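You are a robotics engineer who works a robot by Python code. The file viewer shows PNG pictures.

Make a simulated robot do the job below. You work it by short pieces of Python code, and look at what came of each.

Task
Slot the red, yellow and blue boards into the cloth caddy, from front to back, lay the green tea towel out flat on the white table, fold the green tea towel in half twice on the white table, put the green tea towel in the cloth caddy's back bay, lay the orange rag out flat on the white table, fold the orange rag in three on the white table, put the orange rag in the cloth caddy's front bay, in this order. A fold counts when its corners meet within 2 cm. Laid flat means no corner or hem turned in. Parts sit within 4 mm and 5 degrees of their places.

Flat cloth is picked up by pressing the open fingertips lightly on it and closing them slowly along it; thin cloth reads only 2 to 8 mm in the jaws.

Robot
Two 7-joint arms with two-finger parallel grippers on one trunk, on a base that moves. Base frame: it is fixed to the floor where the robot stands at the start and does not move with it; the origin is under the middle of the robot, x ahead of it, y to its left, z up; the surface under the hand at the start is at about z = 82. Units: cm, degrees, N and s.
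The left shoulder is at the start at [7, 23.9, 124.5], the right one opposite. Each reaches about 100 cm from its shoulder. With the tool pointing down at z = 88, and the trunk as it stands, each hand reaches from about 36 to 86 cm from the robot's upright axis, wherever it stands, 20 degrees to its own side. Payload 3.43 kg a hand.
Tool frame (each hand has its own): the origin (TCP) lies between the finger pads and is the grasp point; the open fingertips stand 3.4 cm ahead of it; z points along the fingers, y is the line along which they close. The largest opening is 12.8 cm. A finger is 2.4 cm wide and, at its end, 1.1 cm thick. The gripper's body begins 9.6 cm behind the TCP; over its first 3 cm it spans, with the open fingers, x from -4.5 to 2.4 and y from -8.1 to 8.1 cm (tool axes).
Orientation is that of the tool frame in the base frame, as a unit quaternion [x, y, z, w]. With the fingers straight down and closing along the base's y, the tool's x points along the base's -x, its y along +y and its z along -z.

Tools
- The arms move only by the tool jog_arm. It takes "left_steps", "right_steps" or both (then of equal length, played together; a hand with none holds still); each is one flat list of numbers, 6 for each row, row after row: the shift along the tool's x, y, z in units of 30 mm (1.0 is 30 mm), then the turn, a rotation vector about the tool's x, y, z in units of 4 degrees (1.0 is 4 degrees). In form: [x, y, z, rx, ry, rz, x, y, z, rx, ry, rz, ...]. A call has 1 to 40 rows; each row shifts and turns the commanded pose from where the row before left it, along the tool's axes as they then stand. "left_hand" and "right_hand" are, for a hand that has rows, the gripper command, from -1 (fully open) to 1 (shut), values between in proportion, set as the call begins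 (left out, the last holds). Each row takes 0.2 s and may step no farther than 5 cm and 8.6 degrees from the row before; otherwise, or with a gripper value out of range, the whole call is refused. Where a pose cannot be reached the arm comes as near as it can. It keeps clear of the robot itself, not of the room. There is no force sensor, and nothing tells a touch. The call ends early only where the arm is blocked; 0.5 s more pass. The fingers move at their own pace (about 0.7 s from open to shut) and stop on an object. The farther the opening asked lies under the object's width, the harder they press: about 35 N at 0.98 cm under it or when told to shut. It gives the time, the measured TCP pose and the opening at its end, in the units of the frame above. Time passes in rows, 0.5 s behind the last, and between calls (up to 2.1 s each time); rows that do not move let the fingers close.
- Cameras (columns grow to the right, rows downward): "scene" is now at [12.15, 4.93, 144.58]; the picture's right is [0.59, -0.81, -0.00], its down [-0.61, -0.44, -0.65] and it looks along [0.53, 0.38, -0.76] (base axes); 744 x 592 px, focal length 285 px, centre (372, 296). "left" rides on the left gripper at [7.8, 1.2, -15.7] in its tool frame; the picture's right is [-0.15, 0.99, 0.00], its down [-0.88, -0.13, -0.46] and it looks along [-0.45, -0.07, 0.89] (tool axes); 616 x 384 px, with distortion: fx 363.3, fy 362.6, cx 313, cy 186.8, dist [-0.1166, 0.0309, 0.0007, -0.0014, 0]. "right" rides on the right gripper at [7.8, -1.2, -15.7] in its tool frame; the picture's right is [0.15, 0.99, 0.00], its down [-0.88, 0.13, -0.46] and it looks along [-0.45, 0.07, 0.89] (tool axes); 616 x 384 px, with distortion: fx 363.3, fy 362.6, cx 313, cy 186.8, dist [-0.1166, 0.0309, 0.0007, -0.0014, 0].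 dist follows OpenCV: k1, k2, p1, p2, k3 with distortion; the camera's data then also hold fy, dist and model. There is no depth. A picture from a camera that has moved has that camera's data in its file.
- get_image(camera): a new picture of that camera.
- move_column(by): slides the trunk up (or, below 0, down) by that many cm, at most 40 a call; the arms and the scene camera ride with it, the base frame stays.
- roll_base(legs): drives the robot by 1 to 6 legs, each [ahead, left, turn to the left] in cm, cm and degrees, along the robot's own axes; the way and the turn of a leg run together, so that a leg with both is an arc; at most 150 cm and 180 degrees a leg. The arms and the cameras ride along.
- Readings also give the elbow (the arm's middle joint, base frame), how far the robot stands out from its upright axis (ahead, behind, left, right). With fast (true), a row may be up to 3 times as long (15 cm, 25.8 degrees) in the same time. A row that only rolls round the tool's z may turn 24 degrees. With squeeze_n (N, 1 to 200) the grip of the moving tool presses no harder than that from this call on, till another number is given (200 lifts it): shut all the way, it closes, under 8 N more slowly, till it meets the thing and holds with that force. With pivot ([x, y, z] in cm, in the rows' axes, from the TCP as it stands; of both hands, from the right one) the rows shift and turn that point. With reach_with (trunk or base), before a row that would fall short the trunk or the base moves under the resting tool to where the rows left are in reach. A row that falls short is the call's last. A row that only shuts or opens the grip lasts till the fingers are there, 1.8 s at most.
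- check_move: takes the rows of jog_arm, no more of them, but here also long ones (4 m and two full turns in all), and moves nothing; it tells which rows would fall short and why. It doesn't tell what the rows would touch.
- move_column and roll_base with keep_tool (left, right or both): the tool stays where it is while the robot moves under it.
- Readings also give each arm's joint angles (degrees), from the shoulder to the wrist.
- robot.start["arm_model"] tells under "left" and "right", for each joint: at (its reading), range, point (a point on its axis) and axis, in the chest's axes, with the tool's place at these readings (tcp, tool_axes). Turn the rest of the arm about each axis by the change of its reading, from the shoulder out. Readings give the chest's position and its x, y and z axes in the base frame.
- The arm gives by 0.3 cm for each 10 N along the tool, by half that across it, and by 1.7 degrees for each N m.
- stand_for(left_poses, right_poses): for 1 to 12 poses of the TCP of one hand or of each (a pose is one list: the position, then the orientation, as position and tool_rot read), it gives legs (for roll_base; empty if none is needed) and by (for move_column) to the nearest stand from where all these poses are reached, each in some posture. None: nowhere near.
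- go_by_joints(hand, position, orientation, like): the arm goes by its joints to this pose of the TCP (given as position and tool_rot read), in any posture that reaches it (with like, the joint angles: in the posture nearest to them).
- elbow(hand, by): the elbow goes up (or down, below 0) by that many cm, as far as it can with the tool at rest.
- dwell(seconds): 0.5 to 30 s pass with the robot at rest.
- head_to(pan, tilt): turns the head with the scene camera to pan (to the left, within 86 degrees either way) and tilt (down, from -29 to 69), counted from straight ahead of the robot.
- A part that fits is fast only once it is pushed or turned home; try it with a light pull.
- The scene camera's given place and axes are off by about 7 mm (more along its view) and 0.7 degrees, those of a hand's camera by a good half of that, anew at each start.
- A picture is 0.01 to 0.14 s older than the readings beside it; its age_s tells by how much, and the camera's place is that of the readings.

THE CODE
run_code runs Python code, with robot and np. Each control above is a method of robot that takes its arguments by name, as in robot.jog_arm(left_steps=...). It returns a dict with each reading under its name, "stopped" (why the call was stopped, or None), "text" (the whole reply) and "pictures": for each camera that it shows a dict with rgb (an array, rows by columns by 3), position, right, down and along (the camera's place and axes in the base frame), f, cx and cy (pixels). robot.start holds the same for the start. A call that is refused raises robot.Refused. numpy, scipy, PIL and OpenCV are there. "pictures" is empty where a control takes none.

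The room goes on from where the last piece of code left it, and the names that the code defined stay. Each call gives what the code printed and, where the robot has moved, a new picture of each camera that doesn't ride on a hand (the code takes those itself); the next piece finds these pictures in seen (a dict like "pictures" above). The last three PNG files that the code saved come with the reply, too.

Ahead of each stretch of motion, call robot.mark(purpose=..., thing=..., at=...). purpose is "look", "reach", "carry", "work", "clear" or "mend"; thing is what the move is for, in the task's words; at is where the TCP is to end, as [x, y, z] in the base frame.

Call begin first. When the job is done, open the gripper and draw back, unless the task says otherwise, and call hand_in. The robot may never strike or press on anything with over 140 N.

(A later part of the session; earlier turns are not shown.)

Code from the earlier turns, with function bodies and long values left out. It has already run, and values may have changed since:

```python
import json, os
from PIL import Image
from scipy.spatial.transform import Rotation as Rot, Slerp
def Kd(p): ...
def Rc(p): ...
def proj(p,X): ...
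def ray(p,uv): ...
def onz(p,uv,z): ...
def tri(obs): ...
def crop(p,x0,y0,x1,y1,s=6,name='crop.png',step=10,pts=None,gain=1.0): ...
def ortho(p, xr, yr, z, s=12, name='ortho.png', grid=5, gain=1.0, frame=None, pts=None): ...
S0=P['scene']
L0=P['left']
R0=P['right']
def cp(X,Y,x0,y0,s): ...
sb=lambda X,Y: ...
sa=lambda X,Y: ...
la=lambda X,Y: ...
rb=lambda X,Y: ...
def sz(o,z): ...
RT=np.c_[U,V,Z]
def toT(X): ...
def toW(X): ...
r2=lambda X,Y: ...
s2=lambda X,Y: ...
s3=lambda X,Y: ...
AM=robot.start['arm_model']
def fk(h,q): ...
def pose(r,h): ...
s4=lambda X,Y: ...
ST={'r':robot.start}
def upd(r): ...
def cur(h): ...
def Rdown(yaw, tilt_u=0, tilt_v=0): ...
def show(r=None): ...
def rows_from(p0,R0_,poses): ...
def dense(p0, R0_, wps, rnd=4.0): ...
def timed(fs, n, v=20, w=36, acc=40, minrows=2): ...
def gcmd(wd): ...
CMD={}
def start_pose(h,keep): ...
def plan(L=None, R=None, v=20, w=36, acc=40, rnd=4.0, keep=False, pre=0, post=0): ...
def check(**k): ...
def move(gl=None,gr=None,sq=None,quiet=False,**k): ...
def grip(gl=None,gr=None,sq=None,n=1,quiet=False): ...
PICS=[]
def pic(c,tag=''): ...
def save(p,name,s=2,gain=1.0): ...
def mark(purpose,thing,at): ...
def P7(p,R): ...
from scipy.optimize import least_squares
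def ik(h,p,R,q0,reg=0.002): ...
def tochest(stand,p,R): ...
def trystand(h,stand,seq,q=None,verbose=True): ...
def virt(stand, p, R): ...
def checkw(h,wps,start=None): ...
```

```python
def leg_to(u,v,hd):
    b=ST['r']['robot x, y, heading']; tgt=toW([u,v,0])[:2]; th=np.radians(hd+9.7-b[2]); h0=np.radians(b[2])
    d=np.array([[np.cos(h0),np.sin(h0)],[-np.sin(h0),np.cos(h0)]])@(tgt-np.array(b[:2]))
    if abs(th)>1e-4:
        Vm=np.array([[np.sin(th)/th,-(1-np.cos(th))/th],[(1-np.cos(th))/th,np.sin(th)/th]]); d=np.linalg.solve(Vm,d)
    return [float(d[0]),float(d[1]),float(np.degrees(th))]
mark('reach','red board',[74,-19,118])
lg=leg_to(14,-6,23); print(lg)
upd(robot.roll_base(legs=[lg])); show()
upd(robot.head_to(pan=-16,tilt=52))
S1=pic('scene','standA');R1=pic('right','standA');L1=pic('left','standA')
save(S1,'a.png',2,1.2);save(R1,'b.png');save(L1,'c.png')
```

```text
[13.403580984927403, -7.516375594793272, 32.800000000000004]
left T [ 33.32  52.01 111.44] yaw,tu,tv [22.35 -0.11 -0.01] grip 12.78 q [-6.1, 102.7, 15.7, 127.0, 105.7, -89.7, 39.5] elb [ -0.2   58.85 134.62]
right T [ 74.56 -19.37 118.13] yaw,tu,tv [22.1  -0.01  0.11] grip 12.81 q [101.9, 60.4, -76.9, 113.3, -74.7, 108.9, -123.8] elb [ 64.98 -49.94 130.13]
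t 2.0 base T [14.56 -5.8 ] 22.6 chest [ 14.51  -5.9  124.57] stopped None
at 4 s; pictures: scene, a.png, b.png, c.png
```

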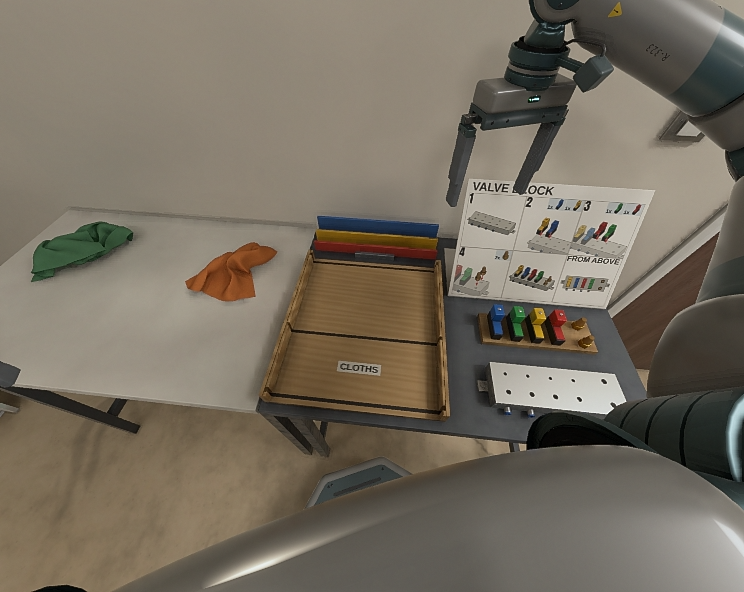

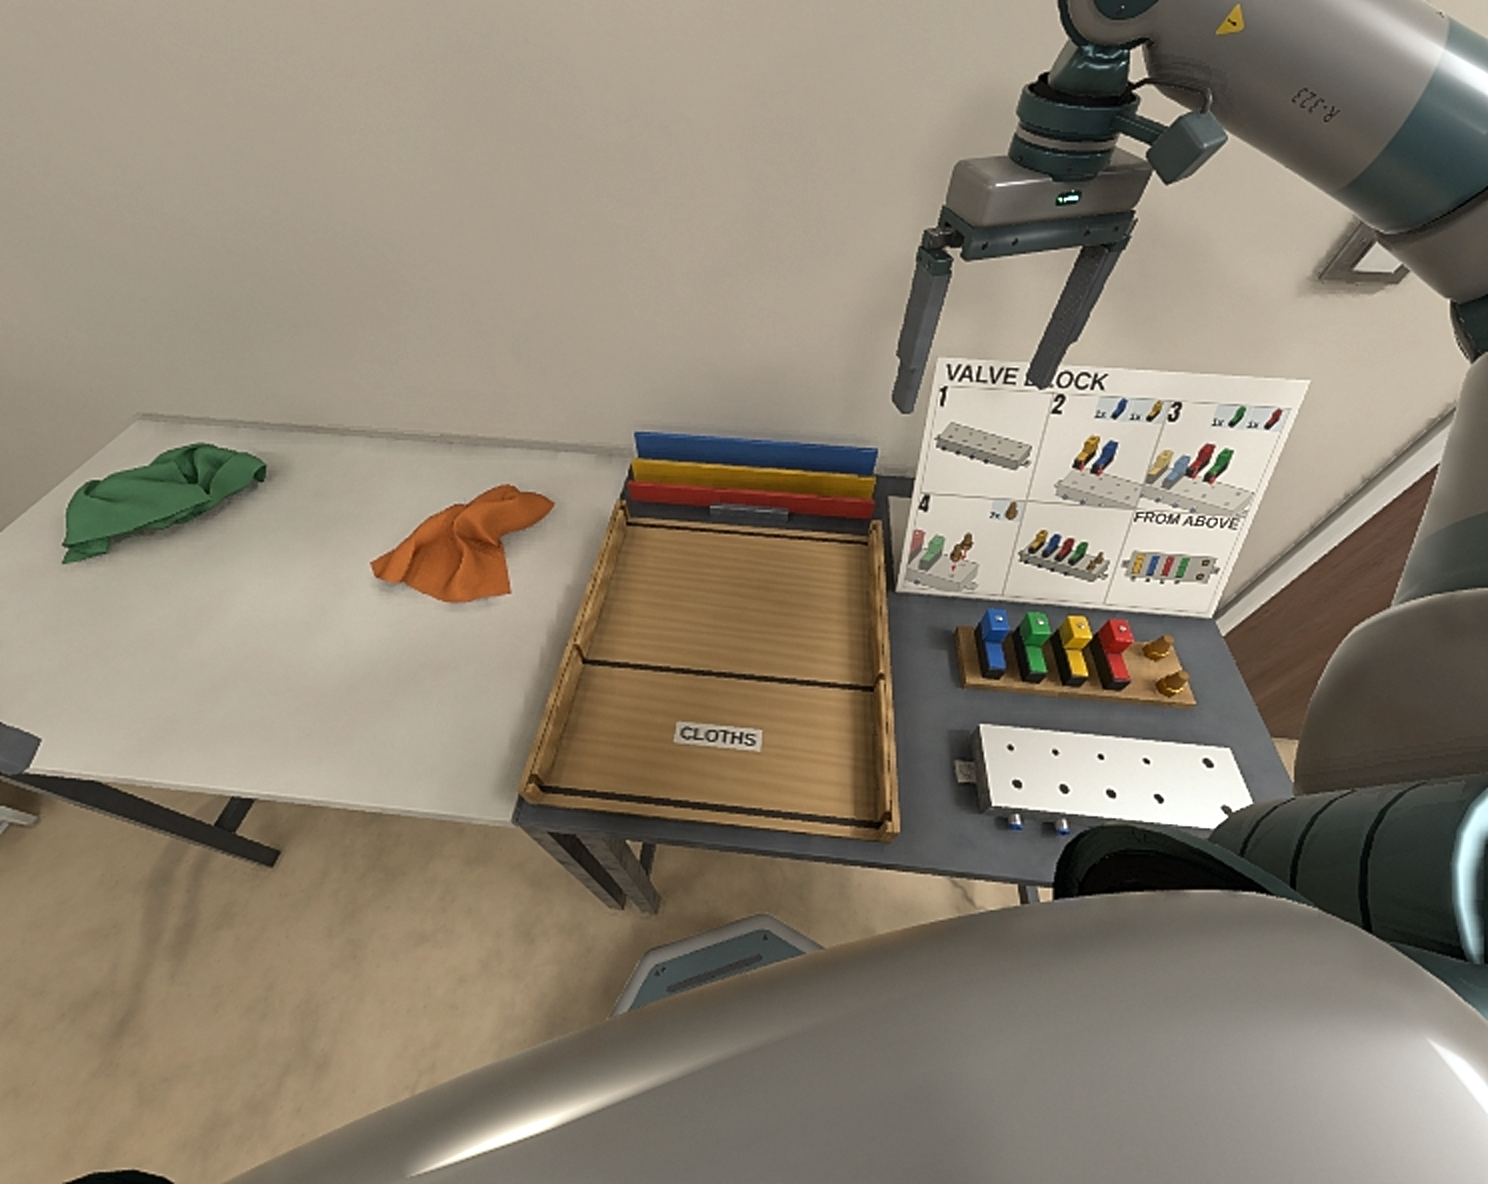

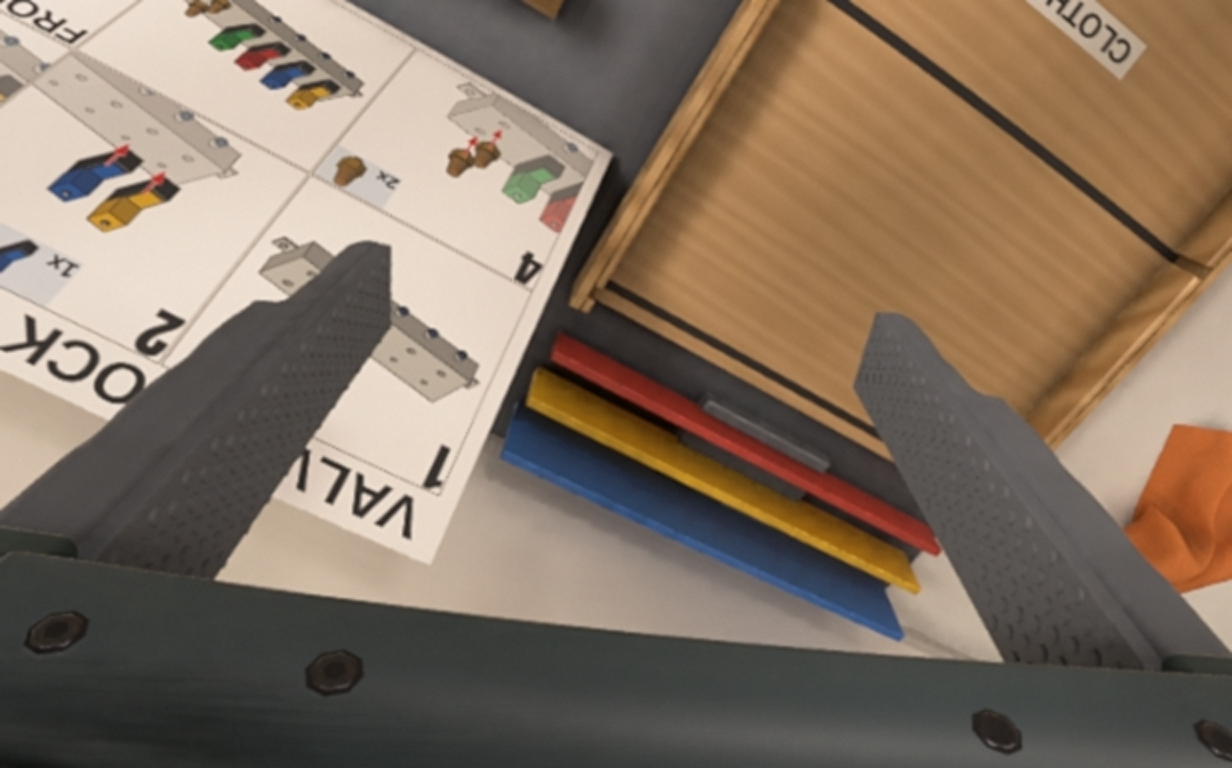

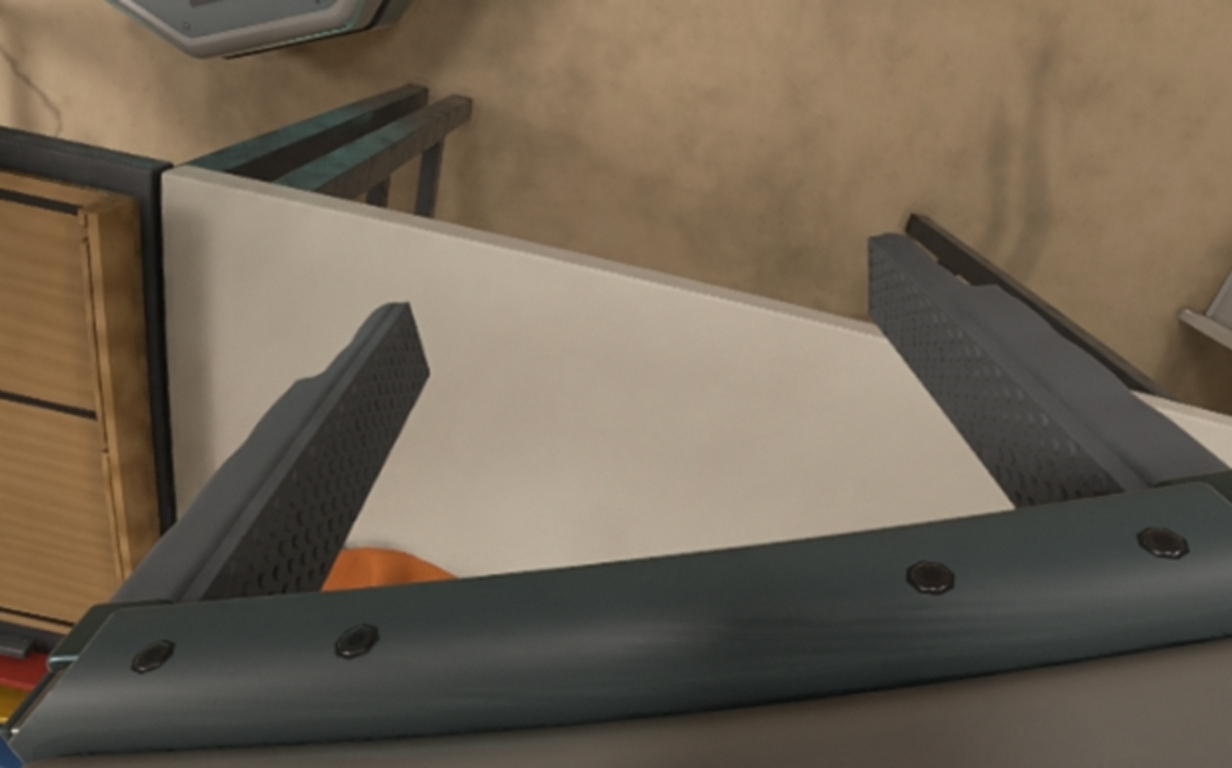

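```python
mark('reach','red board',[77,4,104])
check(R=[([77,4,104],Rdown(-12))])
move(R=[([77,4,104],Rdown(-12))],gr=2.4)
R2=pic('right','way1');S2=pic('scene','way1'); save(R2,'b.png',2.4)
print(toT(CMD['right'][0]))
```

```text
10 rows: every row is in reach
left T [ 33.3   52.35 111.46] yaw,tu,tv [22.35 -0.24  0.09] grip 12.78 q [-6.0, 102.9, 15.9, 127.0, 105.9, -89.8, 39.5] elb [ -0.07  58.96 134.21]
right T [ 77.     4.07 103.96] yaw,tu,tv [-11.88   0.16   0.2 ] grip 2.46 q [93.3, 32.4, -89.4, 98.5, -86.8, 91.7, -79.6] elb [ 72.53 -29.94 126.79]
t 6.6 base T [14.57 -5.81] 22.6 chest [ 14.84  -5.66 124.27] stopped None
[ 77.   4. 104.]
at 7 s; pictures: scene, b.png
```

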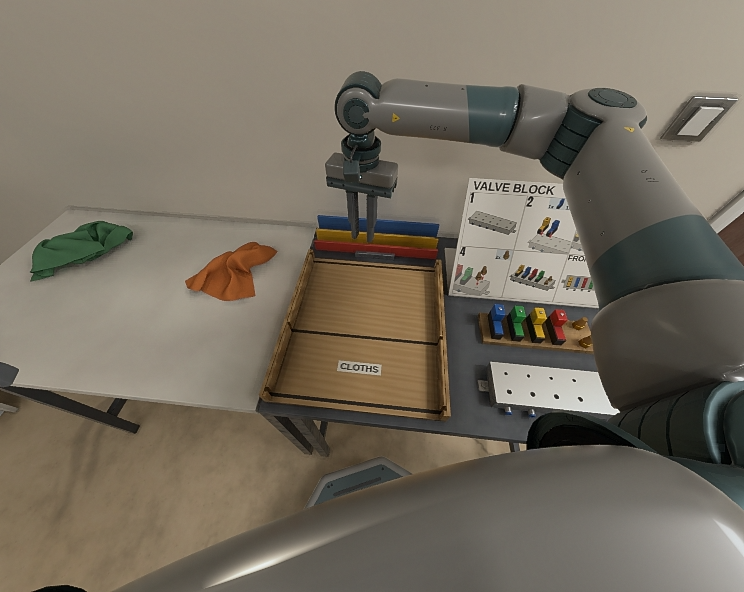

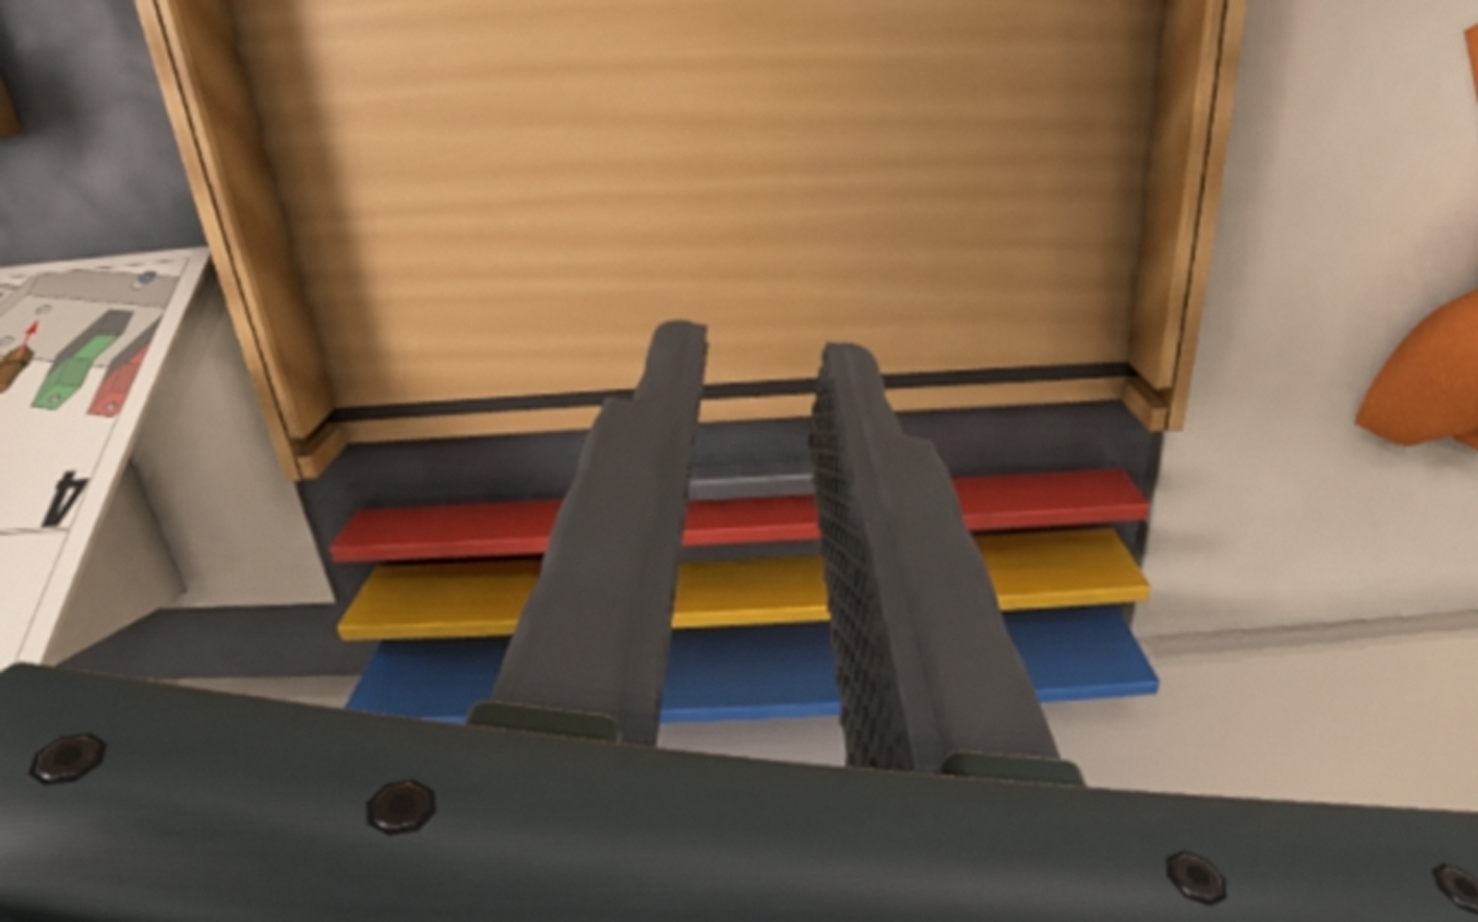

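```python
def avg(c,n=6,tag=''):
    ps=[robot.get_image(camera=c)['pictures'][c] for i in range(n)]
    p=dict(ps[0]); p['rgb']=np.mean([q['rgb'].astype(float) for q in ps],0).round().astype(np.uint8)
    p['cam']=c;p['tag']=tag;p['state']=dict(ST['r']); p['state'].pop('pictures',None)
    p['spread']=(np.std([q['position'] for q in ps],0).max(),np.std([q['rgb'].astype(float) for q in ps],0).mean())
    PICS.append(p); return p
R2=avg('right');S2=avg('scene');print(R2['spread'],S2['spread'])
crop(R2,95,150,195,300,s=9,name='a.png',gain=1.3)
crop(R2,430,125,520,300,s=8,name='b.png',gain=1.3)
crop(S2,250,200,460,430,s=6,name='c.png',gain=1.4);
```

```text
(np.float64(1.4210854715202004e-14), np.float64(4.582273367464277)) (np.float64(3.552713678800501e-15), np.float64(0.6631234673453819))
at 7 s; pictures: a.png, b.png, c.png
```

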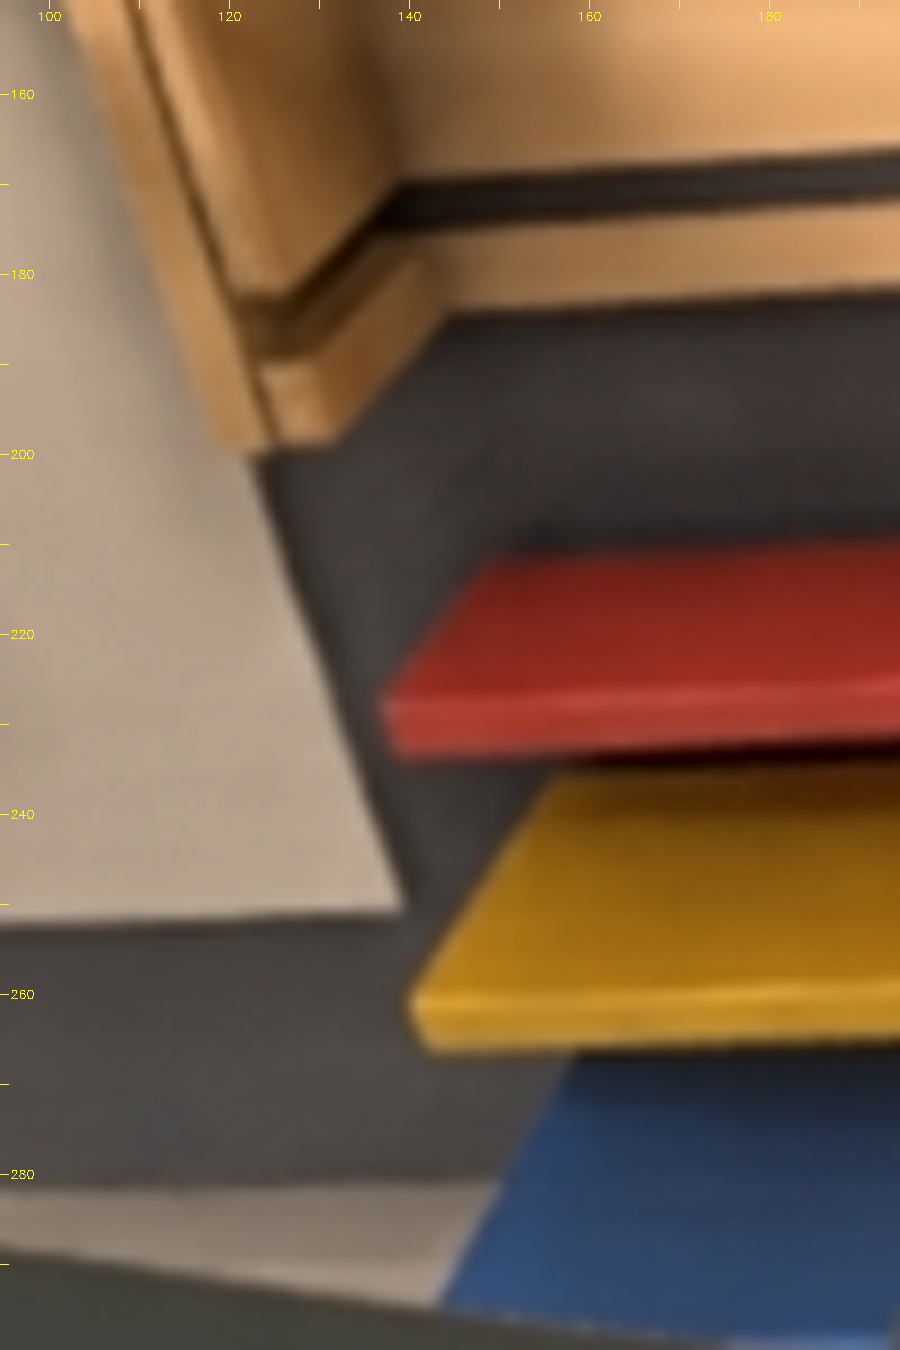

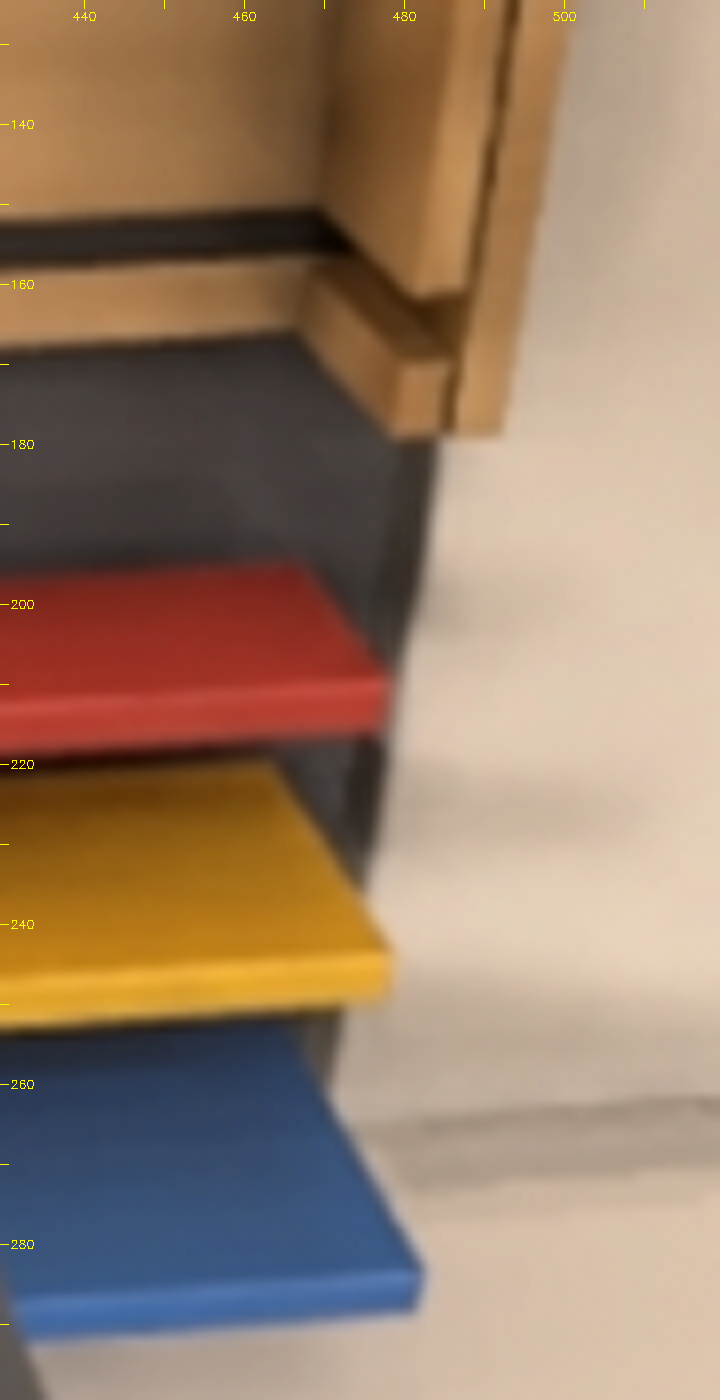

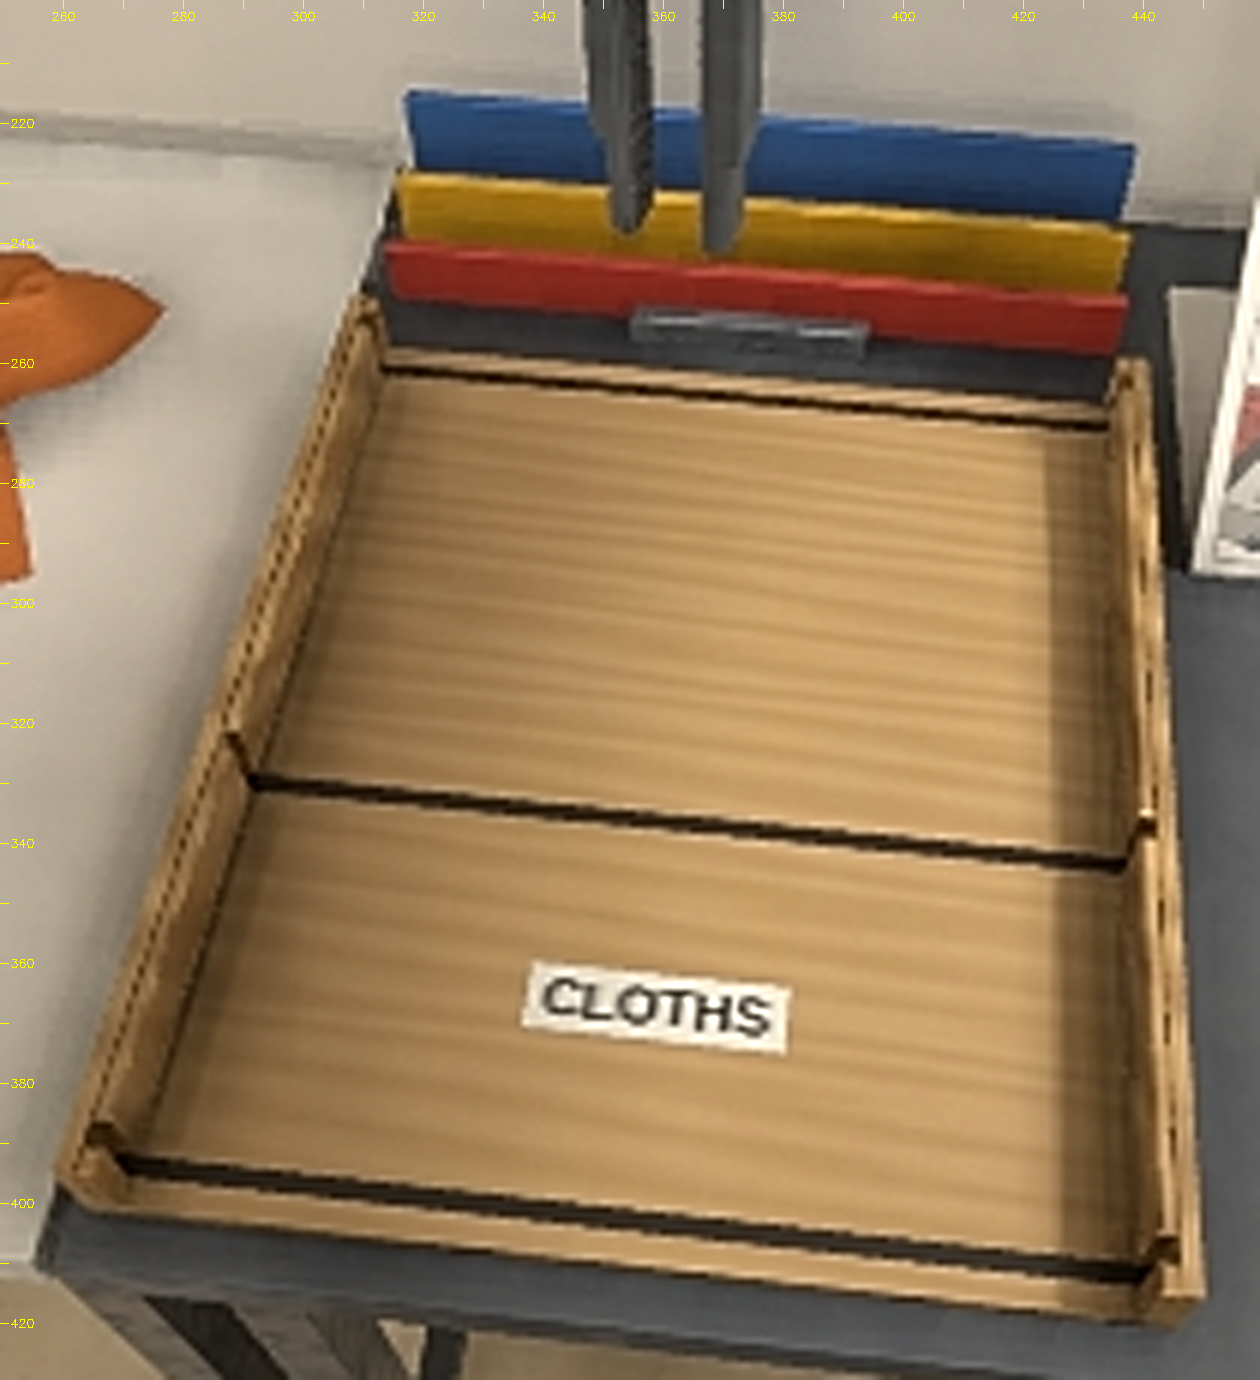

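```python
from scipy.ndimage import map_coordinates, gaussian_filter
def adj(p,dc,dp=None):
    # dc: mount error (3 shift cm, 3 turn deg, camera axes); dp: pose noise of this picture
    d=np.array(dc,float)+(0 if dp is None else np.array(dp,float)); R=Rc(p)
    q=dict(p); q['position']=p['position']+d[:3]@R
    R2_=Rot.from_rotvec(np.radians(d[3:])).as_matrix().T@R
    q['right'],q['down'],q['along']=R2_; return q
M0=dict(cu=45.3,cv=3.7,psi=0.,zt=82.,zf=83.2,zg=86.3,zw=86.5,a=17.7,b=18.45,c=19.2,s2=15.9,s3=39.9,w=1.0,wd=0.95,e0=-1.7,e1=41.6,
  lu0=6.2,lu1=8.8,lv=5.0,L=36.6,t=0.8,zb=82.3,
  ru=91.,rv=3.9,rp=0.,rz=86.3,rt=0.,yu=94.3,yv=3.9,yp=0.,yz=88.,yt=0.,bu=97.6,bv=3.9,bp=0.,bz=90.4,bt=0.)
def cadF(M): return RT@Rot.from_euler('z',M['psi'],degrees=True).as_matrix(), toW([M['cu'],M['cv'],0])
def brdF(M,k): return RT@Rot.from_euler('z',M[k+'p'],degrees=True).as_matrix()@Rot.from_euler('y',M[k+'t'],degrees=True).as_matrix(), toW([M[k+'u'],M[k+'v'],M['zb']])
def C_(M,x): R,t=cadF(M); return np.array(x,float)@R.T+t
def B_(M,k,x): R,t=brdF(M,k); return np.array(x,float)@R.T+t
def bc(M,k,fu,sv,top): return B_(M,k,[fu*M['t']/2,sv*M['L']/2,(M[k+'z']-M['zb'])*top])
ra=lambda X,Y:(R2,cp(X,Y,95,150,9)); rb2=lambda X,Y:(R2,cp(X,Y,430,125,8)); sc=lambda X,Y:(S2,cp(X,Y,250,200,6))
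OBS=[
(lambda M:C_(M,[M['e1'],-M['c'],M['zw']]),[ra(222,454),sc(1147,362),sa(1278,719)]),
(lambda M:C_(M,[M['e1'],M['c'],M['zw']]),[rb2(502,435),sc(352,297),sa(146,396)]),
(lambda M:C_(M,[M['e1'],-M['a'],M['zg']]),[ra(335,446)]),
(lambda M:C_(M,[M['e1'],M['a'],M['zg']]),[rb2(393,439)]),
(lambda M:C_(M,[M['s3']+M['w']/2,-M['a'],M['zg']]),[ra(314,361)]),
(lambda M:C_(M,[M['s3']+M['w']/2,M['a'],M['zg']]),[rb2(401,362)]),
(lambda M:C_(M,[M['s3']-M['w']/2,-M['a'],M['zg']]),[ra(283,299)]),
(lambda M:C_(M,[M['s3']-M['w']/2,M['a'],M['zg']]),[rb2(413,295)]),
(lambda M:C_(M,[M['s3']-M['w']/2,-M['b'],M['zg']]),[ra(236,299)]),
(lambda M:C_(M,[M['s3']-M['w']/2,M['b'],M['zg']]),[rb2(464,293)]),
(lambda M:C_(M,[M['e1'],-M['a'],M['zf']]),[ra(447,312)]),
(lambda M:C_(M,[M['e1'],M['a'],M['zf']]),[rb2(294,331)]),
(lambda M:C_(M,[M['s3']-M['wd']/2,-M['a'],M['zf']]),[ra(401,183)]),
(lambda M:C_(M,[M['s3']-M['wd']/2,M['a'],M['zf']]),[rb2(319,209)]),
(lambda M:C_(M,[M['s2'],-M['a'],M['zf']]),[sb(1238,411),la(133,1046),sc(1124,865)]),
(lambda M:C_(M,[M['s2'],M['a'],M['zf']]),[sb(305,72),sc(249,780)]),
(lambda M:C_(M,[0,-M['a'],M['zf']]),[sb(1170,823),sc(1145,1273)]),
(lambda M:C_(M,[0,M['a'],M['zf']]),[sb(128,380),sc(121,1164)]),
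(lambda M:C_(M,[M['w']/2,-M['a'],M['zg']]),[rb(425,241)]),
(lambda M:C_(M,[-M['w']/2,-M['a'],M['zg']]),[rb(435,204)]),
(lambda M:C_(M,[M['s2']-M['w']/2,-M['a'],M['zg']]),[rb(317,753)]),
(lambda M:C_(M,[M['s2']+M['w']/2,-M['a'],M['zg']]),[rb(309,784)]),
(lambda M:C_(M,[M['e0'],-M['c'],M['zw']]),[sc(1204,1298),sb(1256,850),rb(391,161)]),
(lambda M:C_(M,[M['e0'],M['c'],M['zw']]),[sc(54,1168),la(803,208)]),
(lambda M:C_(M,[M['e0'],-M['c'],M['zt']]),[rb(319,139)]),
(lambda M:C_(M,[M['e0'],M['c'],M['zt']]),[la(870,171)]),
(lambda M:C_(M,[M['lu1'],M['lv'],M['zf']]),[sb(553,319),la(596,693),sc(533,962),(R1,(1123/2-.5,79/2-.5))]),
(lambda M:C_(M,[M['lu0'],M['lv'],M['zf']]),[sb(537,374),la(549,616),sc(522,1024),(R1,(1147/2-.5,45/2-.5))]),
(lambda M:C_(M,[M['lu0'],-M['lv'],M['zf']]),[sb(810,480),la(274,712),rb(731,434),sc(786,1053)]),
(lambda M:C_(M,[M['lu1'],-M['lv'],M['zf']]),[sb(828,422),la(326,785),rb(708,518),sc(792,987)]),
(lambda M:bc(M,'r',-1,-1,1),[ra(381,700)]),(lambda M:bc(M,'r',1,-1,1),[ra(398,758),sc(1129,295),sa(1261,630)]),(lambda M:bc(M,'r',-1,-1,0),[ra(488,562),sc(1115,353)]),
(lambda M:bc(M,'r',-1,1,1),[rb2(392,679)]),(lambda M:bc(M,'r',1,1,1),[rb2(383,728),sc(386,240),sa(208,332)]),(lambda M:bc(M,'r',-1,1,0),[rb2(298,563),sc(395,297)]),
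(lambda M:bc(M,'y',-1,-1,1),[ra(408,997)]),(lambda M:bc(M,'y',1,-1,1),[ra(427,1052),sc(1131,233),sa(1290,541)]),
(lambda M:bc(M,'y',-1,1,1),[rb2(396,953)]),(lambda M:bc(M,'y',1,1,1),[rb2(386,999),sc(398,169),sa(242,253)]),(lambda M:bc(M,'y',-1,1,0),[rb2(272,763)]),
(lambda M:bc(M,'b',-1,1,1),[rb2(426,1269)]),(lambda M:bc(M,'b',1,1,1),[rb2(417,1311),sc(405,90),sa(281,145),(R1,(901/2-.5,640/2-.5))]),
(lambda M:bc(M,'b',1,-1,1),[sc(1136,144),sa(1335,421),(R1,(501/2-.5,459/2-.5))]),
]
VIEWS=[S0,S2,R0,R1,R2,L0,L1]
keys=list(M0)
PRI={k:3.0 for k in keys}; PRI.update(zt=0.3,rt=1.,yt=1.,bt=1.)
CAMS=['scene','left','right']
def unpack(x,nv):
    M=dict(zip(keys,x[:len(keys)])); i=len(keys); DC={c:x[i+6*j:i+6*j+6] for j,c in enumerate(CAMS)}; i+=18
    return M,DC,x[i:].reshape(nv,6)
def priors(x,nv):
    M,DC,DP=unpack(x,nv)
    r=[np.array([(M[k]-M0[k])/PRI[k] for k in keys])]
    for c in CAMS: r.append(DC[c]/(np.array([.45,.45,.7,.5,.5,.5])*(1 if c=='scene' else .6)))
    r.append((DP/np.array([.08,.08,.08,.12,.12,.12])).ravel())
    return np.concatenate(r)
def res_pts(x):
    M,DC,DP=unpack(x,len(VIEWS)); A={id(p):adj(p,DC[p['cam']],DP[i]) for i,p in enumerate(VIEWS)}; r=[]
    for f,ob in OBS:
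        X=f(M)
        for p,uv in ob: r.append((proj(A[id(p)],X)[0]-uv)/0.5)
    return np.r_[np.concatenate(r),priors(x,len(VIEWS))]
x0=np.r_[[M0[k] for k in keys],np.zeros(18+6*len(VIEWS))]
s=least_squares(res_pts,x0,loss='soft_l1',f_scale=2,max_nfev=30); X1=s.x
M,DC,DP=unpack(X1,len(VIEWS)); print({k:round(float(v),2) for k,v in M.items()}); print(DC); print(DP)
n=sum(len(o) for f,o in OBS); print('rms px',np.sqrt(np.mean((s.fun[:2*n]*.5)**2)), np.abs(s.fun[:2*n]*.5).max())
```

```text
{'cu': 44.73, 'cv': 2.24, 'psi': -0.02, 'zt': 82.15, 'zf': 82.94, 'zg': 86.22, 'zw': 86.33, 'a': 18.06, 'b': 18.69, 'c': 19.4, 's2': 15.96, 's3': 39.99, 'w': 0.92, 'wd': 0.74, 'e0': -1.52, 'e1': 41.48, 'lu0': 6.68, 'lu1': 9.27, 'lv': 5.03, 'L': 37.19, 't': 0.79, 'zb': 82.84, 'ru': 90.28, 'rv': 2.23, 'rp': -0.06, 'rz': 86.18, 'rt': -0.31, 'yu': 93.66, 'yv': 2.22, 'yp': -0.12, 'yz': 87.65, 'yt': 0.04, 'bu': 97.21, 'bv': 2.22, 'bp': 0.36, 'bz': 90.12, 'bt': 0.03}
{'scene': array([-0.08,  0.26, -1.26, -0.4 ,  0.65,  0.13]), 'left': array([-0.14,  0.11, -0.18,  0.16, -0.02, -0.05]), 'right': array([-0.02, -0.15,  0.88, -0.17, -0.23,  0.06])}
[[ 0.02 -0.01  0.02 -0.02  0.02  0.04]
 [-0.02  0.02 -0.03 -0.01  0.01 -0.03]
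 [-0.02 -0.01  0.02  0.01 -0.06 -0.05]
 [-0.02 -0.    0.03 -0.01 -0.07  0.04]
 [ 0.04 -0.   -0.03 -0.02  0.09  0.01]
 [-0.01  0.01 -0.01  0.02 -0.   -0.01]
 [ 0.    0.    0.    0.    0.    0.  ]]
rms px 0.31618075366966064 1.2944727779317304
at 7 s; pictures: none, as the robot has not moved
```

```python
mark('reach','red board',[90.3,2.4,96])
check(R=[([90.3,2.4,96],Rdown(-90))])
move(R=[([90.3,2.4,96],Rdown(-90))],keep=True)
R3=avg('right');S3=avg('scene'); save(R3,'b.png',2.4,1.2)
crop(R0,160,100,230,180,s=10,name='a.png',gain=1.5);crop(R0,410,140,480,220,s=10,name='c.png',gain=1.5);
```

```text
14 rows: every row is in reach
left T [ 33.31  52.35 111.46] yaw,tu,tv [22.35 -0.24  0.09] grip 12.78 q [-6.1, 102.6, 15.7, 127.2, 105.6, -89.7, 39.6] elb [ -0.05  58.91 134.36]
right T [90.23  2.48 96.28] yaw,tu,tv [-89.88  -0.22   0.26] grip 2.46 q [87.1, 28.4, -91.9, 71.2, -91.4, 86.2, -24.9] elb [ 73.   -26.95 122.68]
t 9.8 base T [14.57 -5.81] 22.6 chest [ 14.69  -5.63 124.62] stopped None
at 10 s; pictures: scene, b.png, a.png, c.png
```

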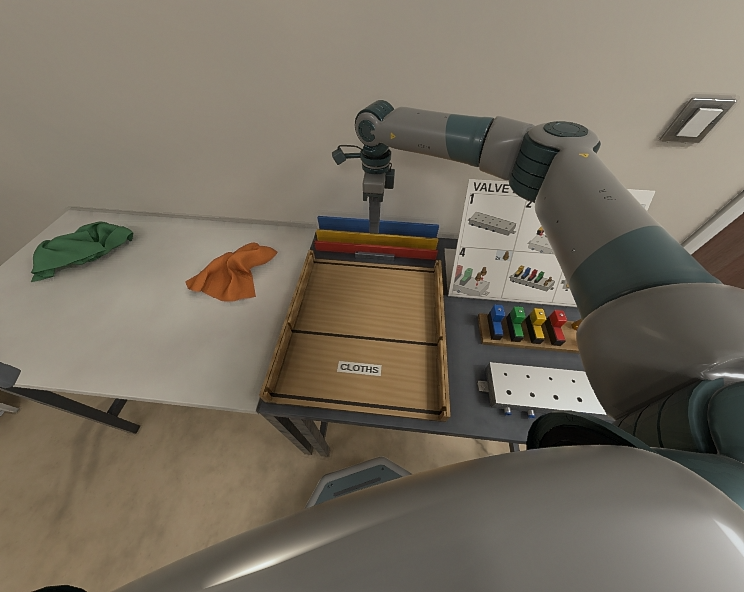

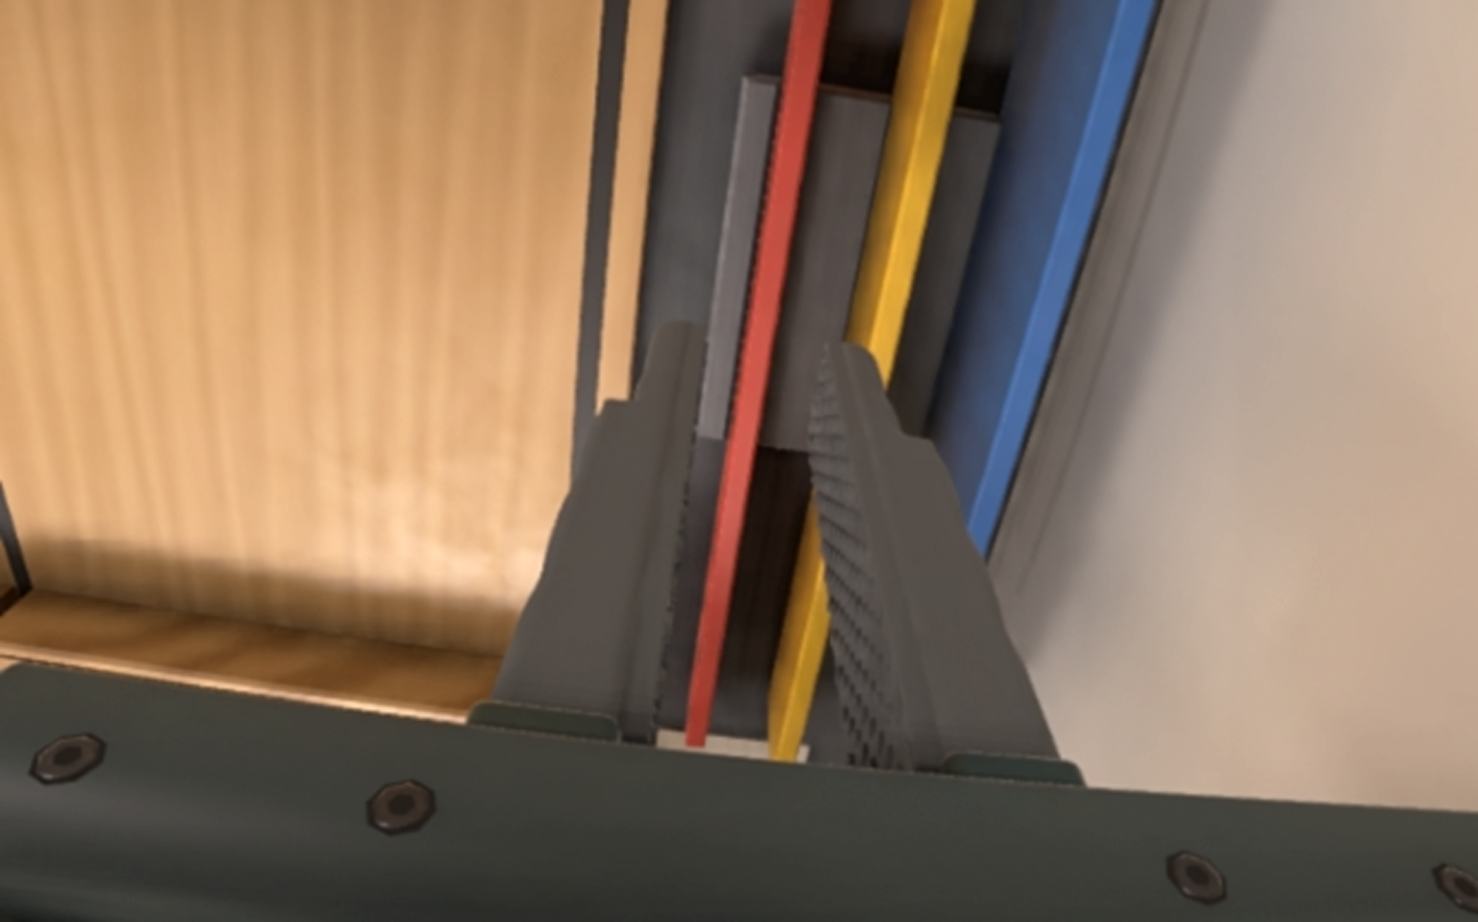

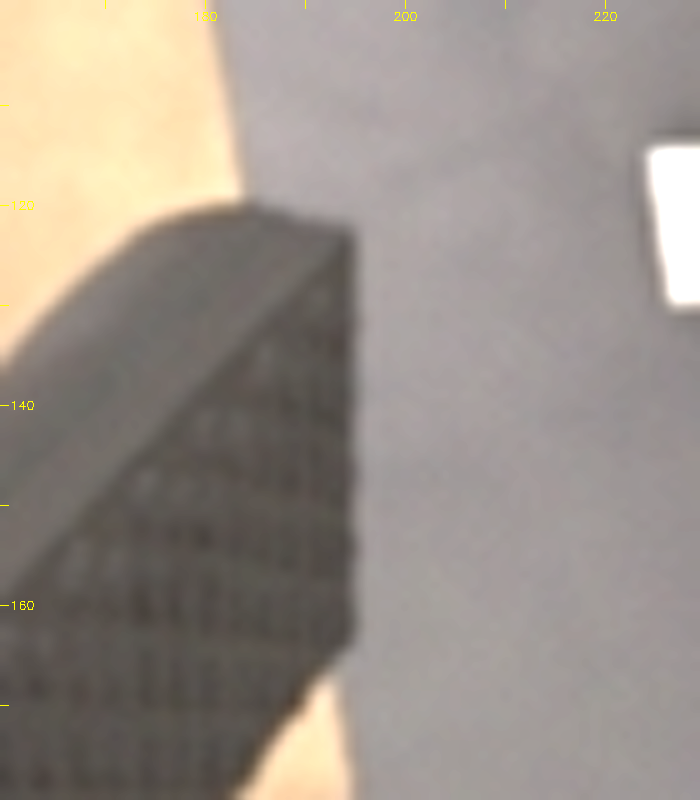

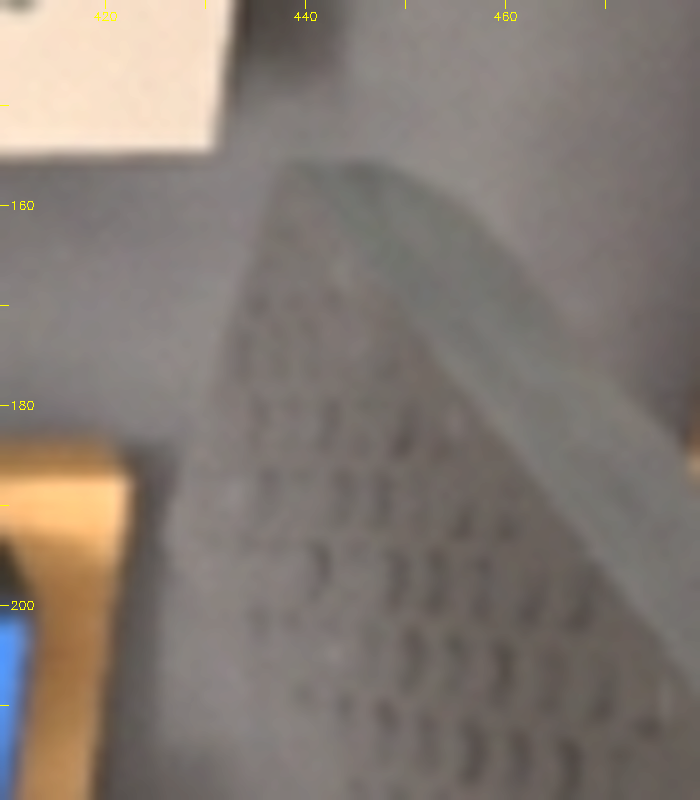

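```python
im=np.hstack([crop(R0,0,295,60,345,s=6,name='t.png',gain=2),crop(R0,140,310,200,360,s=6,name='t.png',gain=2),crop(R0,470,334,530,384,s=6,name='t.png',gain=2),crop(R0,556,334,616,384,s=6,name='t.png',gain=2)])
im2=np.hstack([crop(L0,50,300,110,350,s=6,name='t.png',gain=2),crop(L0,150,295,210,345,s=6,name='t.png',gain=2),crop(L0,435,265,495,315,s=6,name='t.png',gain=2),crop(L0,550,245,610,295,s=6,name='t.png',gain=2)])
Image.fromarray(np.vstack([im,im2])).save('a.png')
im=np.hstack([crop(L1,170,135,240,205,s=10,name='t.png',gain=1.3),crop(L0,410,100,480,170,s=10,name='t.png',gain=1.3)]);Image.fromarray(im).save('b.png')
crop(S3,320,135,420,245,s=10,name='c.png',gain=1.5);
os.remove('t.png')
```

```text
at 10 s; pictures: a.png, b.png, c.png
```

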